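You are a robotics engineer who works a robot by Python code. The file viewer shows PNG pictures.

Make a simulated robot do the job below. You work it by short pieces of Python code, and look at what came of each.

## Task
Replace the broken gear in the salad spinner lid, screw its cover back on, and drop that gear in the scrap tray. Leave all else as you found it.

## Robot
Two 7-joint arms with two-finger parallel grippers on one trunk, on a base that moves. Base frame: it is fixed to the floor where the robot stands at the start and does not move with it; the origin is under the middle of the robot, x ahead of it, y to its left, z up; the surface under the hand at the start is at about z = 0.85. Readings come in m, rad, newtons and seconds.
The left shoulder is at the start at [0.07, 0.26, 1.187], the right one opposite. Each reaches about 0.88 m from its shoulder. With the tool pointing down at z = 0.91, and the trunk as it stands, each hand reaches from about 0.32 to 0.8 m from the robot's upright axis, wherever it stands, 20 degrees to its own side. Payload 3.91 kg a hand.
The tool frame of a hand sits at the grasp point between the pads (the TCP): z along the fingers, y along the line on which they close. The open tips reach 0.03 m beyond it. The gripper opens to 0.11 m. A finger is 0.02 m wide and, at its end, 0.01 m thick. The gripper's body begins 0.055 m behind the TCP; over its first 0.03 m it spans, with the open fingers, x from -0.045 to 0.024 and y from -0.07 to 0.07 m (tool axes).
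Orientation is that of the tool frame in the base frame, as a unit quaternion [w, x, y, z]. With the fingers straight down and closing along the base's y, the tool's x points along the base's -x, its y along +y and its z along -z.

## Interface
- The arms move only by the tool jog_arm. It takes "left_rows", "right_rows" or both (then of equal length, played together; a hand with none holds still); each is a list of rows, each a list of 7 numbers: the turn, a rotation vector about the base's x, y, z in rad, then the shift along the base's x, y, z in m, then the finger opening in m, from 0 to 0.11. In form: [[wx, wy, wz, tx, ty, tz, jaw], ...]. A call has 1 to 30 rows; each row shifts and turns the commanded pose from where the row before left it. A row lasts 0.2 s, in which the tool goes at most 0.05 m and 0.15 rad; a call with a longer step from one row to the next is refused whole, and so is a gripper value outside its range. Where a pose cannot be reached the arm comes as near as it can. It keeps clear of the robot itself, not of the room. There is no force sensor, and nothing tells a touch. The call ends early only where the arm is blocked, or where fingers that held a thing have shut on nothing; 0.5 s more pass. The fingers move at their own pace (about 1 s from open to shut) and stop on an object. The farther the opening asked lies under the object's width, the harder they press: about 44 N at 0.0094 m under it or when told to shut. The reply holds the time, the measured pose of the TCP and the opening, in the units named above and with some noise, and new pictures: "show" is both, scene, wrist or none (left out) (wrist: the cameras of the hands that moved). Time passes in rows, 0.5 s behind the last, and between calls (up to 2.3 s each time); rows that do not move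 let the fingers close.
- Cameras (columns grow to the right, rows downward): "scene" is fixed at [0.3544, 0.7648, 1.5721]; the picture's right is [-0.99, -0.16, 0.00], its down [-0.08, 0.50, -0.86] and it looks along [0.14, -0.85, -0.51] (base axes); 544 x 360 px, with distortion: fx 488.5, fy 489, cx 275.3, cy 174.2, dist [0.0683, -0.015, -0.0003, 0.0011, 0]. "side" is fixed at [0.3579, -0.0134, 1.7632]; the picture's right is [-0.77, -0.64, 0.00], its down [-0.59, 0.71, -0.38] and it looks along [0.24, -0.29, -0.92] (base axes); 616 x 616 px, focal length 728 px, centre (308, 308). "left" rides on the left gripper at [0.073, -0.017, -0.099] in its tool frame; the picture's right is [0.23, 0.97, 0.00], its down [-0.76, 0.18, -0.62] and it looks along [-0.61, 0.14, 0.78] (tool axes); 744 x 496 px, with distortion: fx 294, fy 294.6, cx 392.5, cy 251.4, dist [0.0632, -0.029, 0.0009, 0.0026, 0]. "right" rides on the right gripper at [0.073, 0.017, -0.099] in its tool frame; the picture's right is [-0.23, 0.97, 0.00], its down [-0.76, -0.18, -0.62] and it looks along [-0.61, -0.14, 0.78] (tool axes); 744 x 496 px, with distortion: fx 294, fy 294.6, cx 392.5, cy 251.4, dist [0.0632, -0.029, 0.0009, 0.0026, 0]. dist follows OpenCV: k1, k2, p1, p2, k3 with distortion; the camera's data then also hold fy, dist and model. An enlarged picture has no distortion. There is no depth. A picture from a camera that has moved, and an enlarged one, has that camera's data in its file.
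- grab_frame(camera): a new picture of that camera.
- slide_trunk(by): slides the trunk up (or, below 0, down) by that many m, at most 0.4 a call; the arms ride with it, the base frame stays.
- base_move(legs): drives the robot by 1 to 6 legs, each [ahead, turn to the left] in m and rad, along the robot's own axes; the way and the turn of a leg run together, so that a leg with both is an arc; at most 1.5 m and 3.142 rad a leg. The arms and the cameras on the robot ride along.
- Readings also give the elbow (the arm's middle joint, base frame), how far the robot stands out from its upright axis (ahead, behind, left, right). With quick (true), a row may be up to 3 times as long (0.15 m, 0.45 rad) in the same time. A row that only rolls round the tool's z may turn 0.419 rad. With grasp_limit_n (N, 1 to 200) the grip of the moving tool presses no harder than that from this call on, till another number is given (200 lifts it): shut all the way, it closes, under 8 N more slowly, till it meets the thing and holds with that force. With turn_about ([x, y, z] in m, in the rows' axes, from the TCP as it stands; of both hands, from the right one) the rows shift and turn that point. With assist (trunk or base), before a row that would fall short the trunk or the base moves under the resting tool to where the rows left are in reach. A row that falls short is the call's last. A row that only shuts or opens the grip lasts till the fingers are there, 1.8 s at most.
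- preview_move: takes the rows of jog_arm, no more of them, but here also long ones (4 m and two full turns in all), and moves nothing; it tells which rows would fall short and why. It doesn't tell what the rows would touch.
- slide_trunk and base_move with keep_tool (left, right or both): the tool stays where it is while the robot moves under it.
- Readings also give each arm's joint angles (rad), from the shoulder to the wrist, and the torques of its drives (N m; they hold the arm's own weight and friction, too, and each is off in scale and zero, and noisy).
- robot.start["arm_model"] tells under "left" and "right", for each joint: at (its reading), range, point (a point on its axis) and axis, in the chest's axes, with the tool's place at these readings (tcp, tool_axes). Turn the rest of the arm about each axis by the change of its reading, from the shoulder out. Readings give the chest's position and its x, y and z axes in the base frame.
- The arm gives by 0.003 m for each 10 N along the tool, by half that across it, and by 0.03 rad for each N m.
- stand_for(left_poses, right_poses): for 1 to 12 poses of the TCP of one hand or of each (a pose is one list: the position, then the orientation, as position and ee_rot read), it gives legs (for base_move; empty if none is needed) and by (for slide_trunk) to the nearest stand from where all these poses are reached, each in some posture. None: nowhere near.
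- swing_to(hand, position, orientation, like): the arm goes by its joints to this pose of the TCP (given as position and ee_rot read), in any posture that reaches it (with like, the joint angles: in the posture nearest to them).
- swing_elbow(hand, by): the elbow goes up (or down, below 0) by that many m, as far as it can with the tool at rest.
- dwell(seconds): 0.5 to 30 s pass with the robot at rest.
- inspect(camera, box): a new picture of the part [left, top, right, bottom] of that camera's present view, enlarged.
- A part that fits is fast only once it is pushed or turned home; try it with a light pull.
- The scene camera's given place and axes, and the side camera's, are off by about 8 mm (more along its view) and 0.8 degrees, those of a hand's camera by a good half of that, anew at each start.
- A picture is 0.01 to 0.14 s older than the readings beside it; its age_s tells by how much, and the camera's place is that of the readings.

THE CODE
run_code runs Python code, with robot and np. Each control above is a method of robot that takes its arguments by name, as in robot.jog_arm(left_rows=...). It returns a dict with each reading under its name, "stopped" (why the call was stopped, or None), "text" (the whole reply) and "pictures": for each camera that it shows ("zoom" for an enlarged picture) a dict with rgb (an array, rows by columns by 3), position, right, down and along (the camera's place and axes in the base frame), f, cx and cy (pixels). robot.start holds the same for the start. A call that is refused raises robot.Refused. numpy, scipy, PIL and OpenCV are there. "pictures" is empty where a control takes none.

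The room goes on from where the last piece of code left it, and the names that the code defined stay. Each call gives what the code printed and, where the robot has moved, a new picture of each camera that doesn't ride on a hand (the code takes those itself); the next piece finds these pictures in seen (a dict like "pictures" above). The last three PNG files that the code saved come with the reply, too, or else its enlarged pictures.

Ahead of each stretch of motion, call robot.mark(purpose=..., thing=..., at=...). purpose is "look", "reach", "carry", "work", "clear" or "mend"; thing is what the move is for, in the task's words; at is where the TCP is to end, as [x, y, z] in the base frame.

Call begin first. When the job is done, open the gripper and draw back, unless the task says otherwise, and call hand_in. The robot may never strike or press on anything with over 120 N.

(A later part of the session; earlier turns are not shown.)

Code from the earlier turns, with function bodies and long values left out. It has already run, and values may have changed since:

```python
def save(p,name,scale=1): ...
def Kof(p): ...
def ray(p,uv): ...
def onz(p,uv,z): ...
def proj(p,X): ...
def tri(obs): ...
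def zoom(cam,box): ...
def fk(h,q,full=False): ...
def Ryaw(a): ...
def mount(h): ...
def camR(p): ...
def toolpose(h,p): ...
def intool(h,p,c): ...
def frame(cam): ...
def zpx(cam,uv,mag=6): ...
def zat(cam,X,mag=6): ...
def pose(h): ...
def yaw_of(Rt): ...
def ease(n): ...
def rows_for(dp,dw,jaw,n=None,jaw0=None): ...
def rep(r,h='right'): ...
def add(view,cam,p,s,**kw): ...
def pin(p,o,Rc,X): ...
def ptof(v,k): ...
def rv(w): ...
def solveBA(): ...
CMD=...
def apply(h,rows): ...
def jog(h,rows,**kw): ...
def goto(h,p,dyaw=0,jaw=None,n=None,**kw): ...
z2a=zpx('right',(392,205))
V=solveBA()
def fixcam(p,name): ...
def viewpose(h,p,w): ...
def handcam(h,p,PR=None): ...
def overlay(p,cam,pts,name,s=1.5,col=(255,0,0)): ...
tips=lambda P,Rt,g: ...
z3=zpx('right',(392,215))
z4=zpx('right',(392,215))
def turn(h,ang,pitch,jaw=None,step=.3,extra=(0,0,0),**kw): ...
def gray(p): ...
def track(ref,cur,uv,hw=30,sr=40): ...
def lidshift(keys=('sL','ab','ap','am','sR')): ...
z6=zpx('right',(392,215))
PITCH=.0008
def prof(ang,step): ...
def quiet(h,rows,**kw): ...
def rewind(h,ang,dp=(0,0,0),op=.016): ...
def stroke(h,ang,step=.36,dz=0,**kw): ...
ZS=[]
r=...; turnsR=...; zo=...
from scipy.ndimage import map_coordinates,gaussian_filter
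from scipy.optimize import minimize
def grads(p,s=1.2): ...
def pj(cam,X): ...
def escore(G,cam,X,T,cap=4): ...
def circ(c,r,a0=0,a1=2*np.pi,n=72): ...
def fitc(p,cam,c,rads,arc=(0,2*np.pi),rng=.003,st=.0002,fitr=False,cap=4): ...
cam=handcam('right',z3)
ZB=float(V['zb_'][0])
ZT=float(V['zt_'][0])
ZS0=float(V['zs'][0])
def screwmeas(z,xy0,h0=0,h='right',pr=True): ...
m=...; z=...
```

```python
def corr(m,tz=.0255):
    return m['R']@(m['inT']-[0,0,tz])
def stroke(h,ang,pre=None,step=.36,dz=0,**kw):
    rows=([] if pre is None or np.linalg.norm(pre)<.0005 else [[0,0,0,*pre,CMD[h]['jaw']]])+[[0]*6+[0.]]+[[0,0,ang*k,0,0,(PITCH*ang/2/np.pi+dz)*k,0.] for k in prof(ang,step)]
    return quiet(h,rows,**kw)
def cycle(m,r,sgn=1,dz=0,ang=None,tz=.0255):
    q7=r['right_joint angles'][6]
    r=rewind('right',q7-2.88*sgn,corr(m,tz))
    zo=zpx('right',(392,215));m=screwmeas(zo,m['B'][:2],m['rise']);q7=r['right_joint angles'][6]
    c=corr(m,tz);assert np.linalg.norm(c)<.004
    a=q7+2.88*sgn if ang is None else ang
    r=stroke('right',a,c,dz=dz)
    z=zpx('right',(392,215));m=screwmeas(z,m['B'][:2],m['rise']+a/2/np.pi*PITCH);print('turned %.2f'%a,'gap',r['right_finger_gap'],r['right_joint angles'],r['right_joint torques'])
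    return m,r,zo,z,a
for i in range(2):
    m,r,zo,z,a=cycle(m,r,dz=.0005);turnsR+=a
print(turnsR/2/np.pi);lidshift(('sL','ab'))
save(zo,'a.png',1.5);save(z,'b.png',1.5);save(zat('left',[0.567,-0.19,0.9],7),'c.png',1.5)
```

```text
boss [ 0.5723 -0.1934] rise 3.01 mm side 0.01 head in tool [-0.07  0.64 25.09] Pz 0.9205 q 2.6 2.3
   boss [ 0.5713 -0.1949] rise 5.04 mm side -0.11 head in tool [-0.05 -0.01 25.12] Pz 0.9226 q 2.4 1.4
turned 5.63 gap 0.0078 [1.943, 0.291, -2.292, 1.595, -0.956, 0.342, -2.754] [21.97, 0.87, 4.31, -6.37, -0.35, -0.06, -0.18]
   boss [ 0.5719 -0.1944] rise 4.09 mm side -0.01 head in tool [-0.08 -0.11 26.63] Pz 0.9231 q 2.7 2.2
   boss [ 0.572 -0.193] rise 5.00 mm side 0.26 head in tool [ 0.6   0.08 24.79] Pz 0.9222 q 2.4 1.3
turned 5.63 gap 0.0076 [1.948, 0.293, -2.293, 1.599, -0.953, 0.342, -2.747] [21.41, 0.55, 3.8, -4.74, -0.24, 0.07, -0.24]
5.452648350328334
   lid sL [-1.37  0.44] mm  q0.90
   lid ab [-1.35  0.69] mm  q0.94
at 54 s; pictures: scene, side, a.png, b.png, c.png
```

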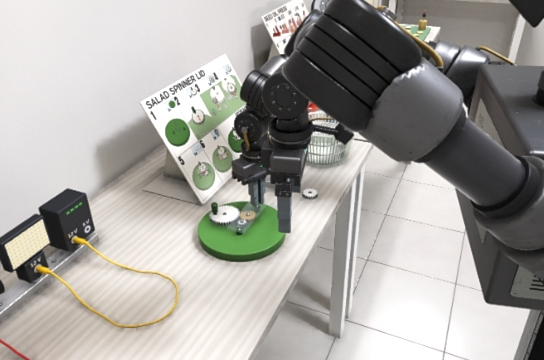

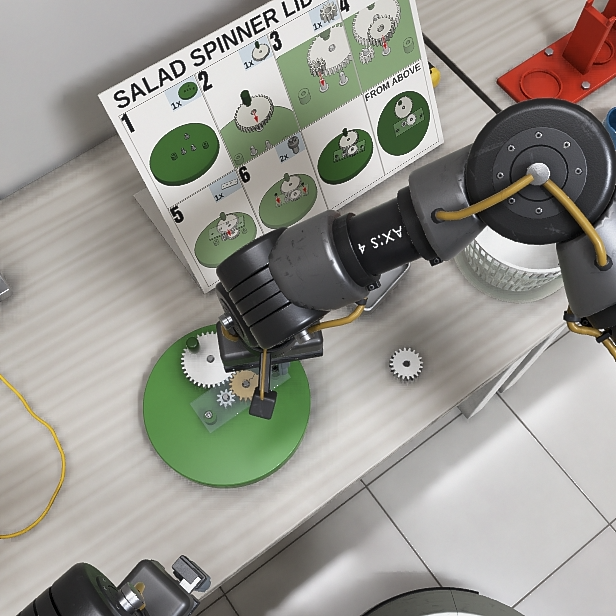

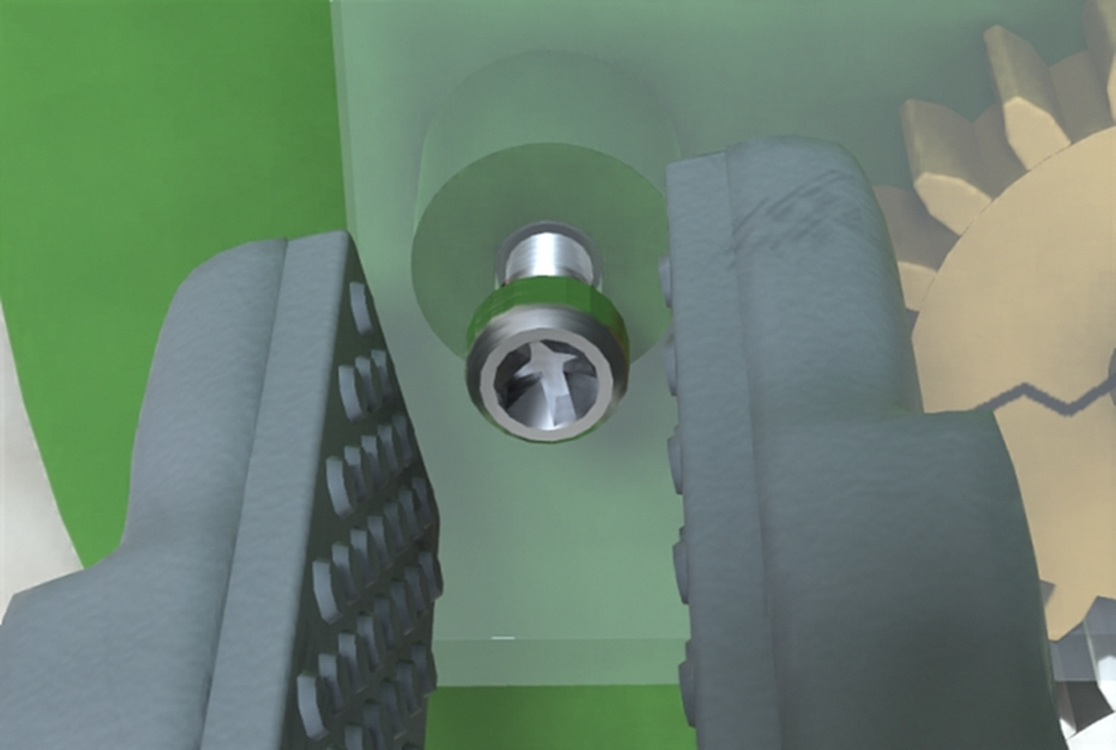

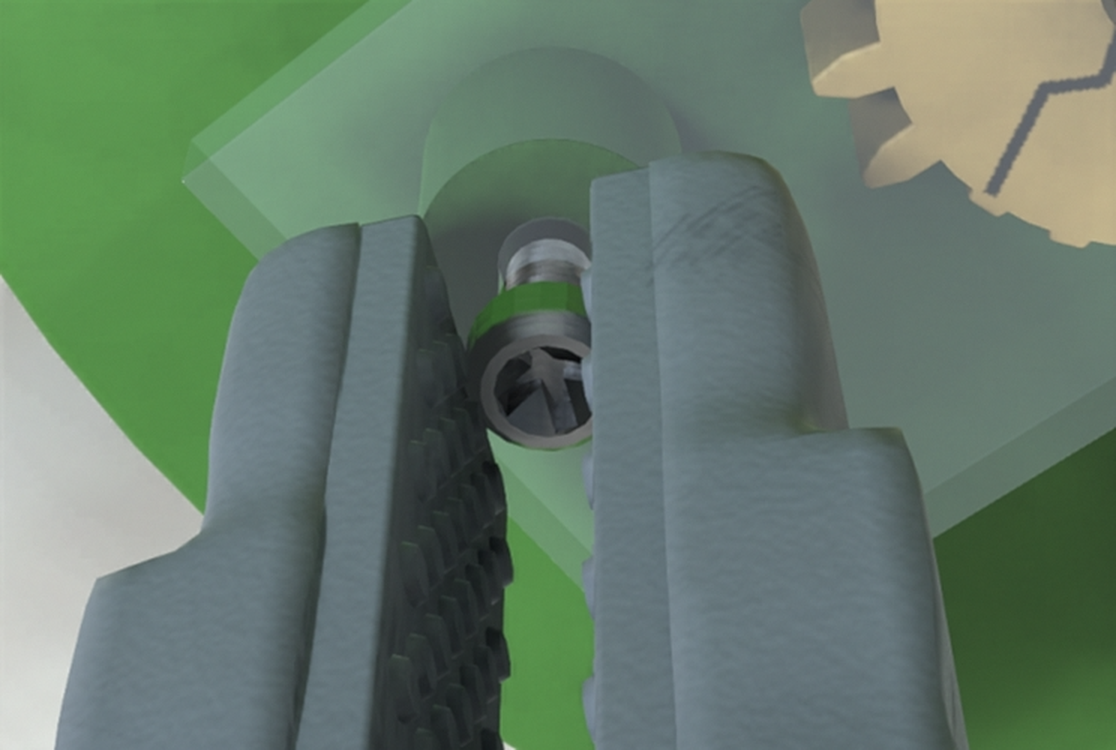

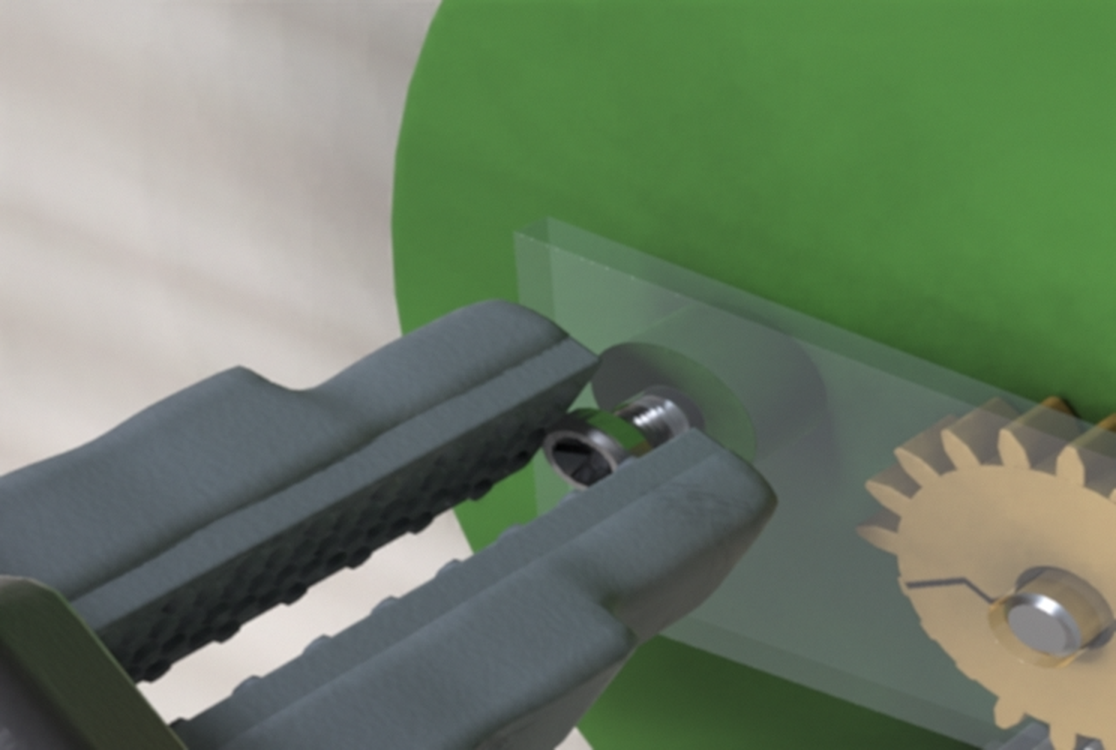

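```python
mR=m
sLxy=V['sL']+[-.00137,.00044]
P,Rt=pose('right')
robot.mark(purpose='reach',thing='left screw of the cover',at=[*sLxy,0.918])
ang=r['right_joint angles'][6]-2.9
w=prof(ang,.4);n=len(w)
t=np.linspace(0,1,n+1)
sm=lambda t:np.clip(t,0,1)**2*(3-2*np.clip(t,0,1))
xy=P[:2]+np.outer(sm((t-.12)/.8),sLxy-P[:2])
zz=P[2]-.0007+(0.94-P[2])*sm(t/.3)+(0.928-0.94+.0007)*sm((t-.65)/.35)
path=np.c_[xy,zz]
rows=[[0,0,0,0,0,-.0007,0.],[0]*6+[.016]]+[[0,0,ang*k,*d,.016] for k,d in zip(w,np.diff(path,axis=0))]
CMD['right']['p']=P.copy()
r=jog('right',rows)
zo=zpx('right',(392,215));m=screwmeas(zo,sLxy,0)
save(zo,'a.png',1.5);save(zat('scene',[0.563,-0.19,0.91],8),'b.png',2)
```

```text
Traceback (most recent call last):
  File "code21", line 14, in <module>
    r=jog('right',rows)
  File "code13", line 6, in jog
    r=robot.jog_arm(**{h+'_rows':[[float(a) for a in w] for w in rows]},**kw);apply(h,rows);rep(r,h)
Refused: row 3 steps farther than a row can; nothing moved
at 54 s; pictures: scene, side
```

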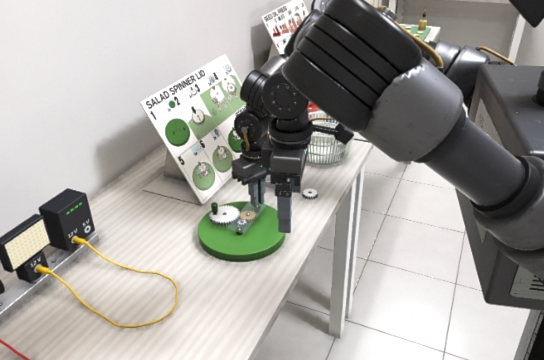

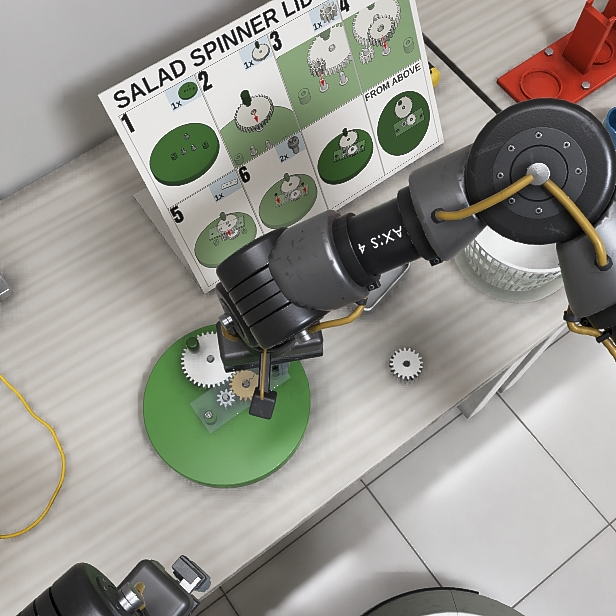

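```python
robot.mark(purpose='clear',thing='right screw of the cover',at=[float(a) for a in P])
r=quiet('right',rows[:2])
robot.mark(purpose='reach',thing='left screw of the cover',at=[*sLxy,0.918])
r=jog('right',rows[2:],quick=True)
zo=zpx('right',(392,215));m=screwmeas(zo,sLxy,0)
save(zo,'a.png',1.5);save(zat('right',[0.572,-0.194,0.89],6),'b.png',1.5)
```

```text
right t 58.5 stop None P [ 0.5944 -0.0989  0.9276] yaw -0.0543 z [-0.0033 -0.0001 -1.    ] gap 0.0158 read [0.5945, -0.0998, 0.9289]
   q [1.758, 0.126, -1.93, 1.286, -1.3, 0.274, 2.789] tau [22.99, 1.86, 5.0, -3.93, -0.28, 0.07, -0.23] chest [0.0002, -0.0005, 1.1877]
   cmd [ 0.5944 -0.099   0.928 ] yaw -0.0510
   boss [ 0.594  -0.0983] rise -0.08 mm side 0.04 head in tool [ 0.32  0.55 35.23] Pz 0.9276 q 2.4 1.7
at 59 s; pictures: scene, side, a.png, b.png
```

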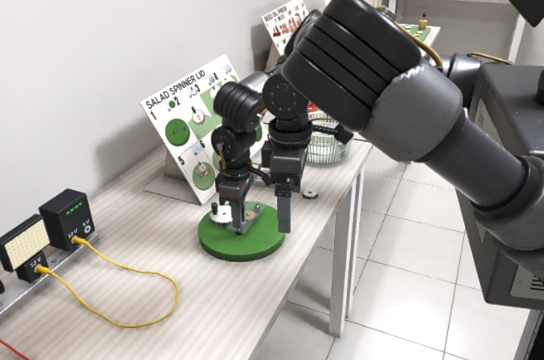

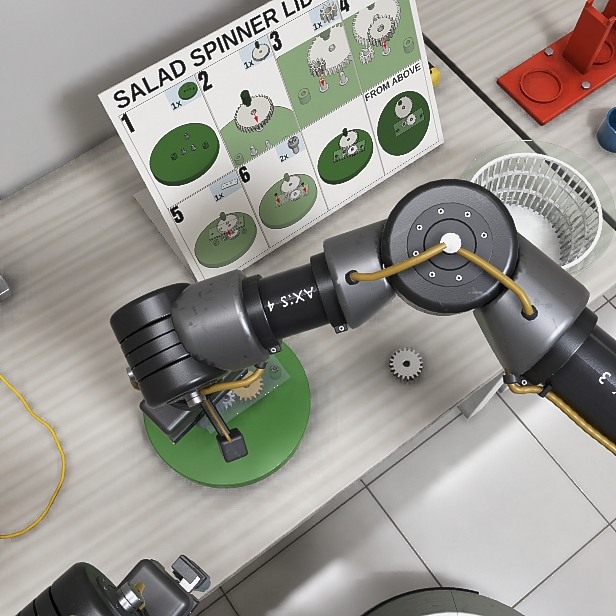

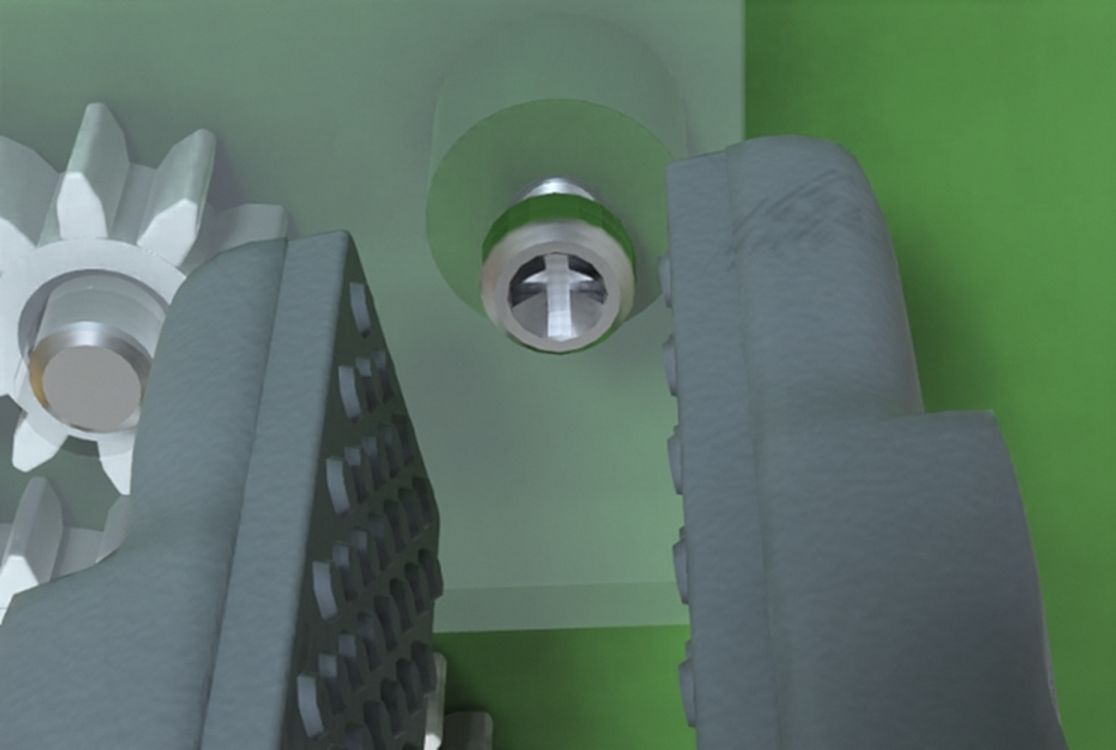

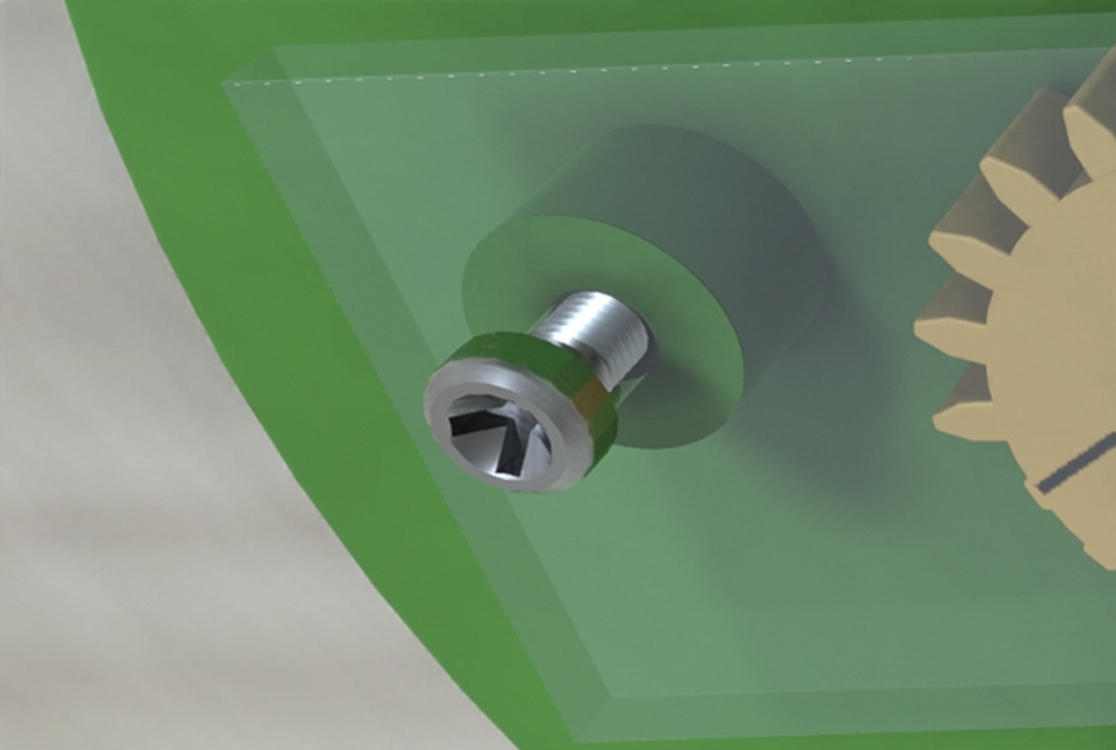

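```python
screwmeas(zat('right',[0.572,-0.194,0.89],6),np.array([.5712,-.1936]),.0033)
c=corr(m,.0263)
r=quiet('right',rows_for(c,[0,0,-.05],.016,n=3))
zo=zpx('right',(392,215));m=screwmeas(zo,sLxy,0)
robot.mark(purpose='work',thing='left screw of the cover',at=[*sLxy,0.922])
a=r['right_joint angles'][6]+2.92
r=stroke('right',a,corr(m,.026));turnsL=a
z=zpx('right',(392,215));m=screwmeas(z,m['B'][:2],.0007);print(r['right_joint angles'],r['right_finger_gap'])
lidshift(('sR','am'))
if m['rise']>.0004:
  for i in range(3):
    m,r,zo,z,a=cycle(m,r,dz=.0003);turnsL+=a
print(turnsL/2/np.pi)
save(zo,'a.png',1.5);save(z,'b.png',1.5)
```

```text
boss [ 0.5713 -0.1922] rise 2.92 mm side 0.30 head in tool [ 18.16 -94.49  32.32] Pz 0.9276 q 2.7 1.4
   boss [ 0.5948 -0.0982] rise 0.13 mm side 0.02 head in tool [-0.74  0.42 26.95] Pz 0.9195 q 2.7 2.2
   boss [ 0.5946 -0.0997] rise 1.03 mm side 0.16 head in tool [-1.22 -0.12 26.45] Pz 0.9199 q 2.3 1.4
[1.934, 0.03, -2.36, 1.398, -0.848, 0.483, -2.681] 0.0082
   lid sR [-8.77  4.61] mm  q0.38
   lid am [-0.13 11.54] mm  q0.42
   boss [ 0.5948 -0.099 ] rise 0.88 mm side 0.02 head in tool [ 1.48  0.4  25.1 ] Pz 0.9184 q 2.7 2.2
   boss [ 0.5949 -0.0997] rise 1.76 mm side 0.07 head in tool [-0.87 -0.17 26.17] Pz 0.9203 q 2.2 1.5
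turned 5.52 gap 0.0076 [1.904, 0.049, -2.295, 1.382, -0.922, 0.449, -2.676] [24.11, 2.63, 3.81, -7.08, -0.19, -0.2, -0.18]
   boss [ 0.594  -0.0986] rise 1.64 mm side 0.01 head in tool [-0.65 -0.23 25.94] Pz 0.9200 q 2.9 2.2
   boss [ 0.5957 -0.0989] rise 2.32 mm side 0.10 head in tool [-0.23 -0.   25.04] Pz 0.9198 q 2.3 1.5
turned 5.58 gap 0.0079 [1.927, 0.033, -2.346, 1.391, -0.866, 0.475, -2.667] [23.21, 3.72, 3.75, -7.41, -0.26, -0.04, -0.15]
   boss [ 0.5989 -0.0977] rise -0.19 mm side -1.76 head in tool [-6.98  2.56 28.6 ] Pz 0.9208 q 1.6 0.5
Traceback (most recent call last):
  File "code23", line 12, in <module>
    m,r,zo,z,a=cycle(m,r,dz=.0003);turnsL+=a
               ~~~~~^^^^^^^^^^^^^^
  File "code20", line 10, in cycle
    c=corr(m,tz);assert np.linalg.norm(c)<.004
                        ^^^^^^^^^^^^^^^^^^^^^^
AssertionError
at 86 s; pictures: scene, side, 128_zoom.png, 130_zoom.png, 132_zoom.png
```

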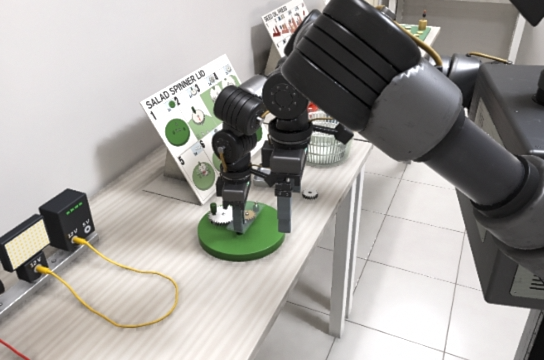

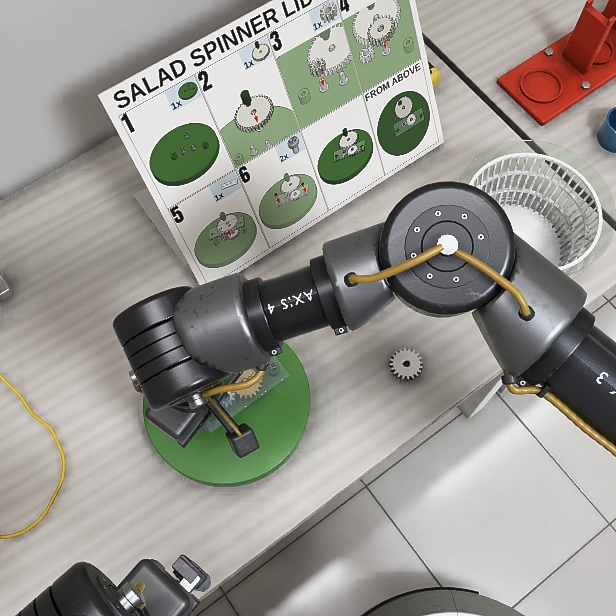

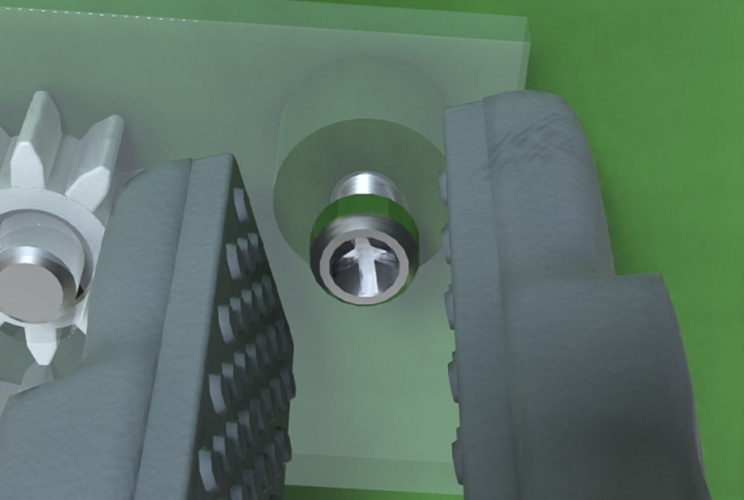

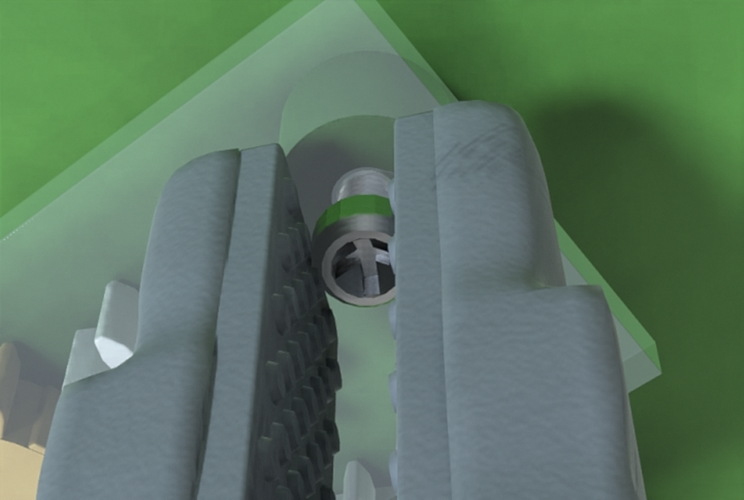

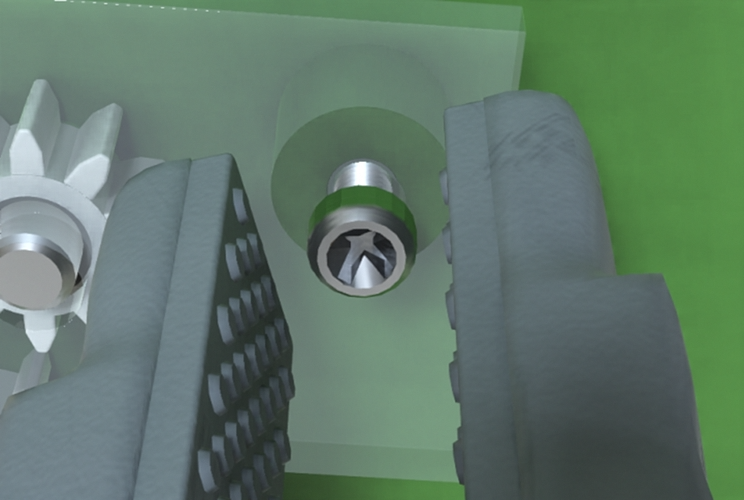

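```python
def screwmeas(z,xy0,h0=0,h='right',pr=True,rb=.0012):
    cam=handcam(h,z);P,Rt=toolpose(h,z)
    d=cam['position'][:2]-xy0;az=np.arctan2(d[1],d[0])
    Hc,_,s2=fitc(z,cam,np.r_[xy0,ZS0+h0],[.0028,.00357],rng=.0035,st=.00014)
    B,_,s1=fitc(z,cam,np.r_[Hc[:2],ZB],[.008],arc=(az-1.1,az+1.1),rng=rb,st=.00012,cap=.7)
    o=cam['position'];v=Hc-o;e=np.array([np.cos(az),np.sin(az),0]);t=((B-o)@e)/(v@e);H=o+t*v
    inT=Rt.T@(H-P)
    if pr:print('   boss',B[:2],'rise %.2f mm side %.2f'%((H[2]-ZS0)*1e3,np.cross(e,H-B)[2]*1e3),'head in tool',(inT*1e3).round(2),'Pz %.4f'%P[2],'q %.1f %.1f'%(s1,s2))
    return dict(B=B,H=H,inT=inT,P=P,R=Rt,rise=H[2]-ZS0)
zo=zpx('right',(392,215));m=screwmeas(zo,sLxy,.0023)
r=stroke('right',5.7,corr(m),dz=.0005);turnsL+=5.7
z=zpx('right',(392,215));m=screwmeas(z,m['B'][:2],.003);print(r['right_joint angles'],r['right_finger_gap'],turnsL/2/np.pi)
save(z,'a.png',1.5)
```

```text
boss [ 0.5924 -0.0993] rise 2.25 mm side 0.03 head in tool [ 0.05 -0.3  26.16] Pz 0.9208 q 2.8 2.3
   boss [ 0.5946 -0.1018] rise 3.21 mm side 0.03 head in tool [-0.71 -0.15 26.71] Pz 0.9223 q 2.5 1.6
[1.932, 0.033, -2.347, 1.396, -0.866, 0.476, -2.817] 0.0078 3.5886256568360557
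at 91 s; pictures: scene, side, a.png
```

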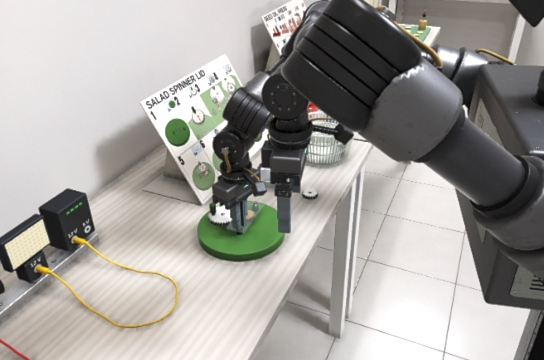

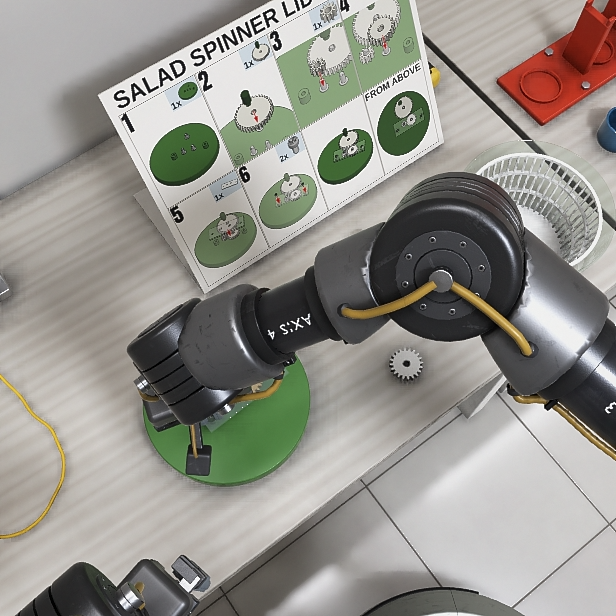

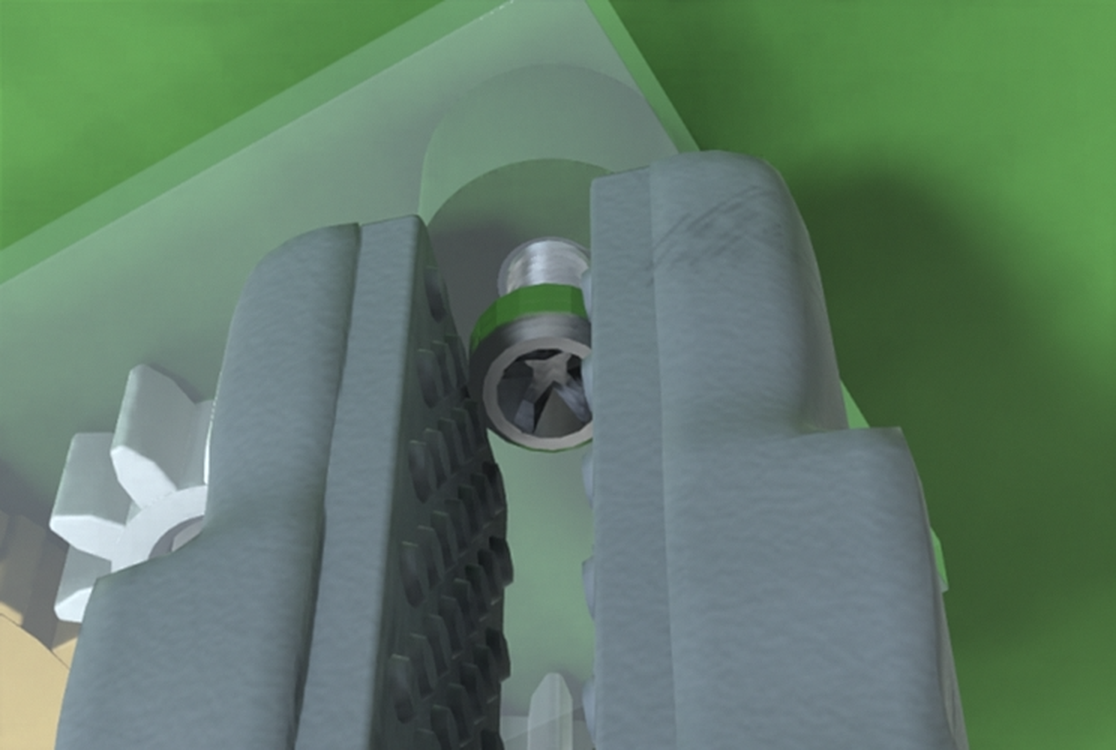

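```python
m,r,zo,z,a=cycle(m,r,dz=.0016);turnsL+=a
print(turnsL/2/np.pi);save(z,'a.png',1.5);rep(r)
save(zat('left',[0.59,-0.11,0.89],7),'b.png',1.5)
```

```text
boss [ 0.5942 -0.1003] rise 2.89 mm side 0.03 head in tool [ 0.11  0.08 25.17] Pz 0.9205 q 2.7 2.3
   boss [ 0.5932 -0.0989] rise 3.99 mm side -0.24 head in tool [ 0.01 -0.05 25.85] Pz 0.9223 q 2.6 1.6
turned 5.55 gap 0.008 [1.909, 0.047, -2.3, 1.381, -0.922, 0.459, -2.709] [23.01, 2.25, 3.55, -6.63, -0.13, -0.13, -0.15]
4.472572210768442
right t 100.2 stop None P [ 0.5935 -0.0987  0.9223] yaw -0.6429 z [-0.002  -0.0008 -1.    ] gap 0.008 read [0.5931, -0.1005, 0.9223]
   q [1.909, 0.047, -2.3, 1.381, -0.922, 0.459, -2.709] tau [23.01, 2.25, 3.55, -6.63, -0.13, -0.13, -0.15] chest [-0.0005, -0.0005, 1.1873]
at 100 s; pictures: scene, side, a.png, b.png
```

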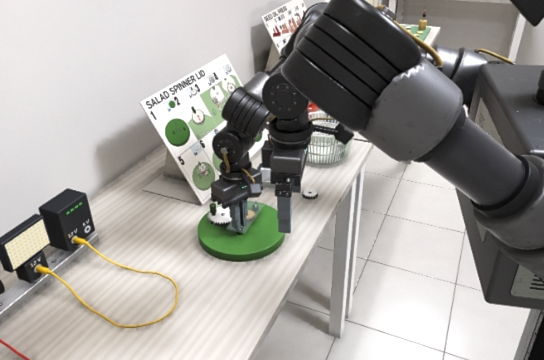

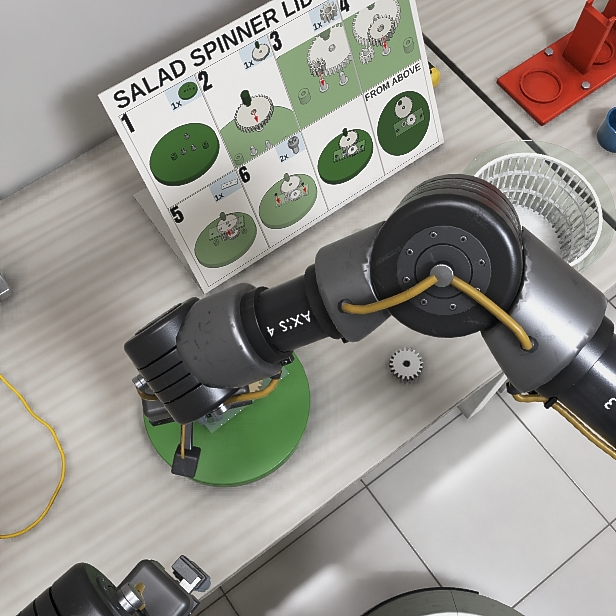

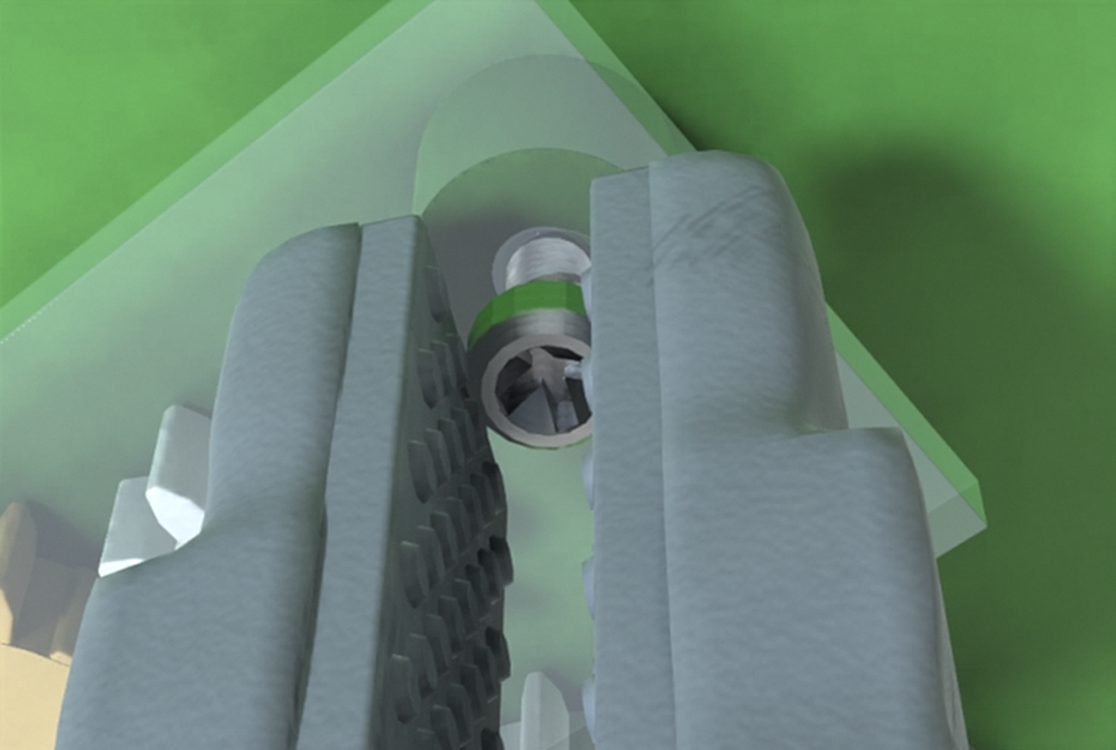

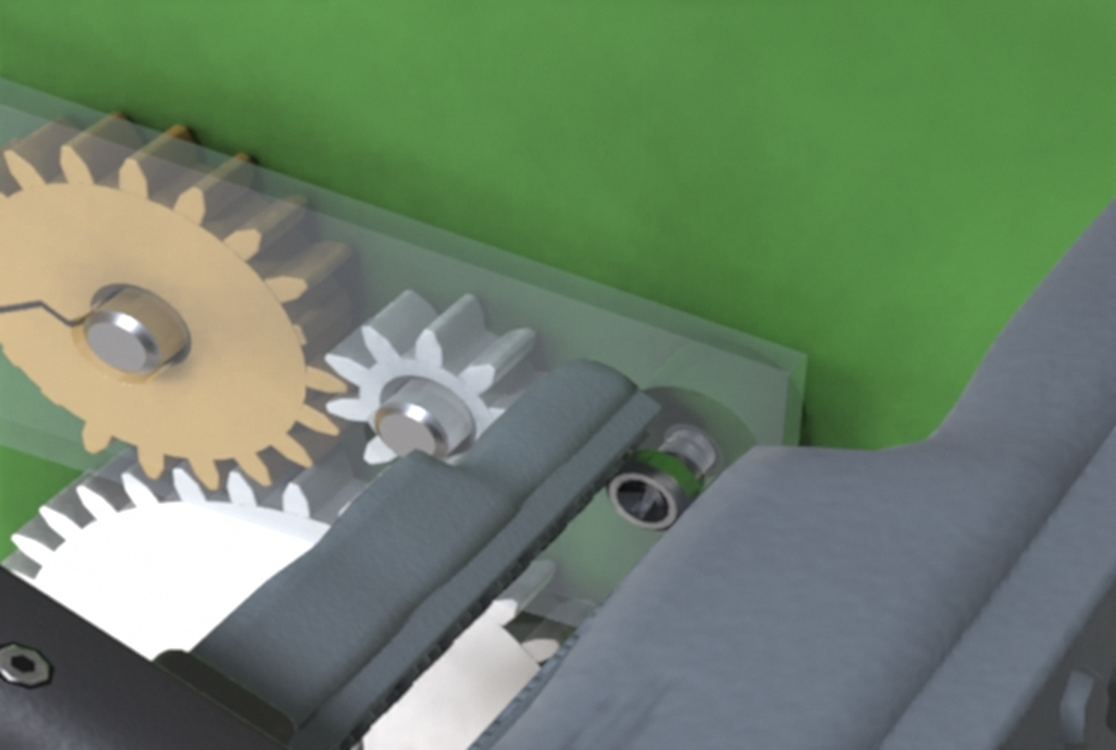

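```python
pr=robot.preview_move(left_rows=[[0,0,1.33,0.584-0.448,-0.144-0.092,0.96-1.118,0.065],[0,0,0,0,0,-0.046,0.065]]);print(pr['text'])
P,Rt=pose('right');CMD['right'].update(p=P.copy())
WAIT=np.array([0.50,-0.36,0.99])
robot.mark(purpose='clear',thing='left screw of the cover',at=list(WAIT))
r=quiet('right',[[0,0,0,0,0,-.0008,0.],[0]*6+[.016]])
def arc_rows(P,Q,ang,n,jaw0,jaw1,top=None,lift=.3,t0=.12,t1=1.,drop=.6):
    t=np.linspace(0,1,n+1);top=max(P[2],Q[2]) if top is None else top
    xy=P[:2]+np.outer(sm((t-t0)/(t1-t0)),Q[:2]-P[:2])
    zz=P[2]+(top-P[2])*sm(t/lift)+(Q[2]-top)*sm((t-drop)/(1-drop))
    w=np.ones(n);w[0]=w[-1]=.5;w/=w.sum()
    jw=jaw0+(jaw1-jaw0)*sm((t[1:]-.2)/.5)
    return [[0,0,ang*k,*d,j] for k,d,j in zip(w,np.diff(np.c_[xy,zz],axis=0),jw)]
ang=0.56-(yaw_of(Rt)+2*np.pi)
r=jog('right',arc_rows(P,WAIT,ang,16,.016,.056,lift=.5),quick=True)
zs=lidshift();save(zs,'a.png',2);save(frame('right'),'b.png',1.5)
```

```text
left hand would fall short: row 1, 2 (row 1: the arm would meet the other arm; short by 0.193 m and 0.803 rad; no clear posture reaches the last pose from here; it does with the base 0.2 m ahead and 0.0 to the left; with assist the robot looks for a place from which the rows are in reach)
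right t 104.9 stop None P [ 0.4997 -0.3626  0.988 ] yaw 0.5602 z [ 0.0031  0.0032 -1.    ] gap 0.0566 read [0.5018, -0.3627, 0.99]
   q [2.079, 0.806, -2.138, 1.876, -1.285, 0.271, 2.023] tau [16.75, -5.91, 5.19, -4.8, -0.25, 0.0, -0.33] chest [0.0012, 0.0012, 1.1868]
   cmd [ 0.5    -0.36    0.9892] yaw 0.5598
   lid sL [-0.67 -0.66] mm  q0.79
   lid ab [1.72 2.91] mm  q0.95
   lid ap [ 0.14 -0.43] mm  q0.87
   lid am [ 2.25 -0.83] mm  q0.84
   lid sR [ 5.17 -2.58] mm  q0.80
at 105 s; pictures: scene, side, a.png, b.png
```

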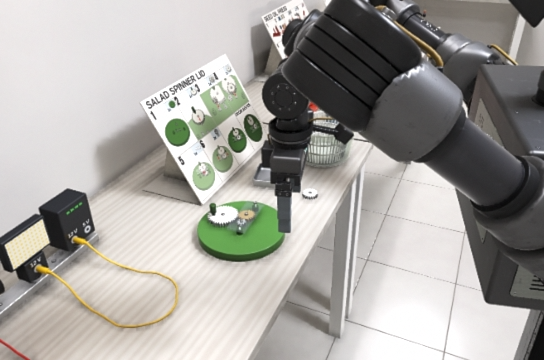

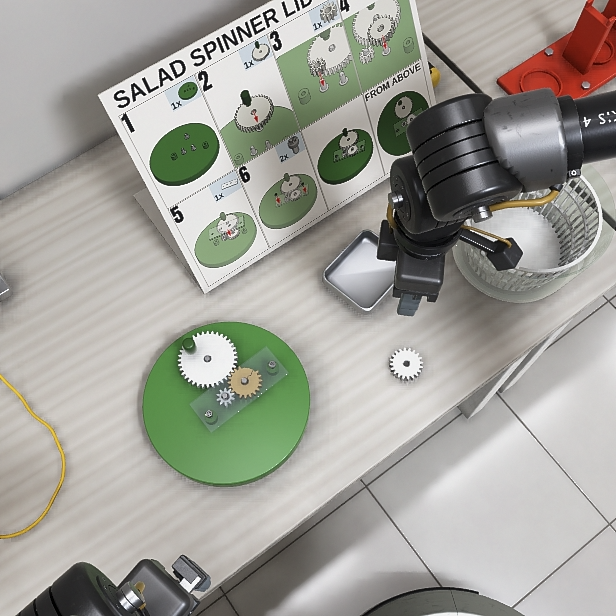

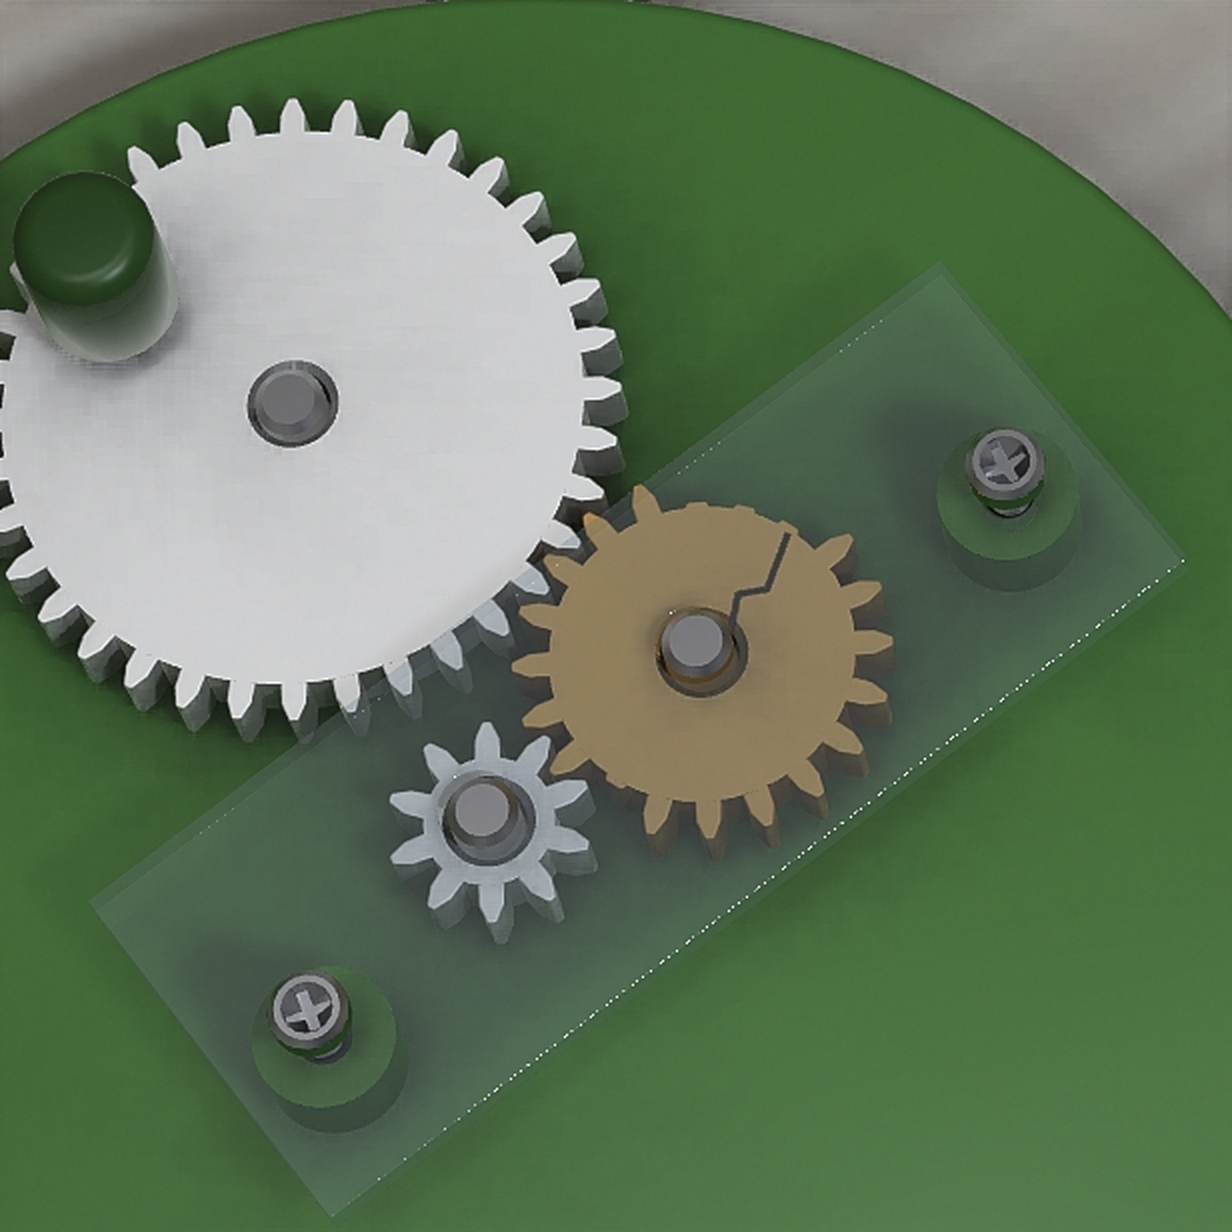

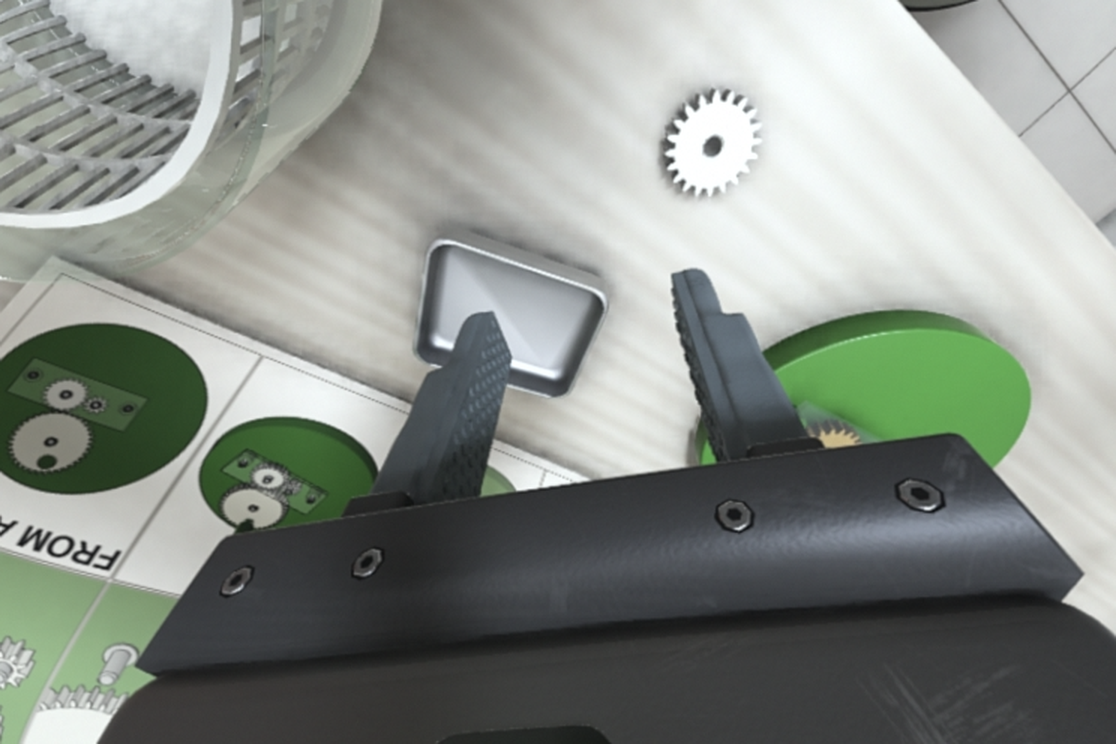

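```python
side_lid1=zs
zsp3=zat('right',ptof(V,'sp'),6);R3=frame('right')
cs=fixcam(zs,'side');ZA=float(V['za'][0])
def lidfit(z,guess):
    c=fixcam(z,'side');out={}
    for k,(zz,rr) in dict(am=(ZA,.003),ap=(ZA,.003),ab=(V['zb'][0],.003),sL=(ZB,.008),sR=(ZB,.008)).items():
        if k in guess:
            X,_,s=fitc(z,c,np.r_[guess[k],zz],[rr],rng=.0004,st=.0001,cap=1);out[k]=X[:2];print(k,X[:2],'q%.1f'%s)
    return out
g={k:onz(cs,np.array(uv)/2,zz)[:2] for k,(uv,zz) in dict(am=((693,639),ZA),ap=((481,807),ZA),ab=((288,398),V['zb'][0]),sL=((324,1037),ZB),sR=((1008,494),ZB)).items()}
LID=lidfit(zs,g)
def rigid2(A,B):
    A=np.array(A);B=np.array(B);a=A.mean(0);b=B.mean(0);H=(A-a).T@(B-b);th=np.arctan2(H[0,1]-H[1,0],H[0,0]+H[1,1])
    M=np.array([[np.cos(th),-np.sin(th)],[np.sin(th),np.cos(th)]]);return th,(lambda p:M@(np.array(p)-a)+b)
th,TF=rigid2([V[k] for k in LID],[LID[k] for k in LID]);print(np.degrees(th),[((TF(V[k])-LID[k])*1e3).round(2) for k in LID])
COV={k:onz(cs,np.array(uv)/2,zz)[:2] for k,(uv,zz) in dict(NL=((333,1218),ZB),NR=((1185,560),ZT),FR=((940,261),ZT),FL=((89,901),ZT)).items()}
print({k:((COV[k]-TF(V[k]))*1e3).round(2) for k in COV})
cc=np.mean(list(COV.values()),0);u=(COV['NL']+COV['FL']-COV['NR']-COV['FR']);u/=np.linalg.norm(u)
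yawC=np.arctan2(u[1],u[0]);print(cc,u,yawC, np.arctan2(*(LID['sL']-LID['sR'])[::-1]))
PL,RL=pose('left');print(PL)
pr=robot.preview_move(left_rows=[[0,0,yawC,*(np.r_[cc,.95]-PL),0.065],[0,0,0,0,0,-0.036,0.065]]);print(pr['text'])
```

```text
am [ 0.5916 -0.1596] q3.3
ap [ 0.5967 -0.1295] q3.6
ab [ 0.6476 -0.1514] q2.5
sL [ 0.5936 -0.0995] q2.1
sR [ 0.5772 -0.1962] q2.0
4.077778126818377 [array([0.08, 0.04]), array([-0.02, -0.  ]), array([-0.25,  0.09]), array([ 0.12, -0.26]), array([0.06, 0.14])]
{'NL': array([1.73, 0.47]), 'NR': array([-1.76,  1.53]), 'FR': array([-1.78,  0.16]), 'FL': array([ 0.64, -0.15])}
[ 0.5892 -0.148 ] [0.1929 0.9812] 1.376688556174823 1.4025453082663617
[0.4482 0.0918 1.1173]
left hand would fall short: row 1, 2 (row 1: joint 2 at its end (1 is at the shoulder); short by 0.064 m and 0.279 rad; no clear posture reaches the last pose from here; it does with the base 0.2 m ahead and 0.0 to the left; it does with the tool turned by [-0.209, -0.14, 0.0] rad about the base axes; with assist the robot looks for a place from which the rows are in reach)
at 105 s; pictures: scene, side, 155_zoom.png
```

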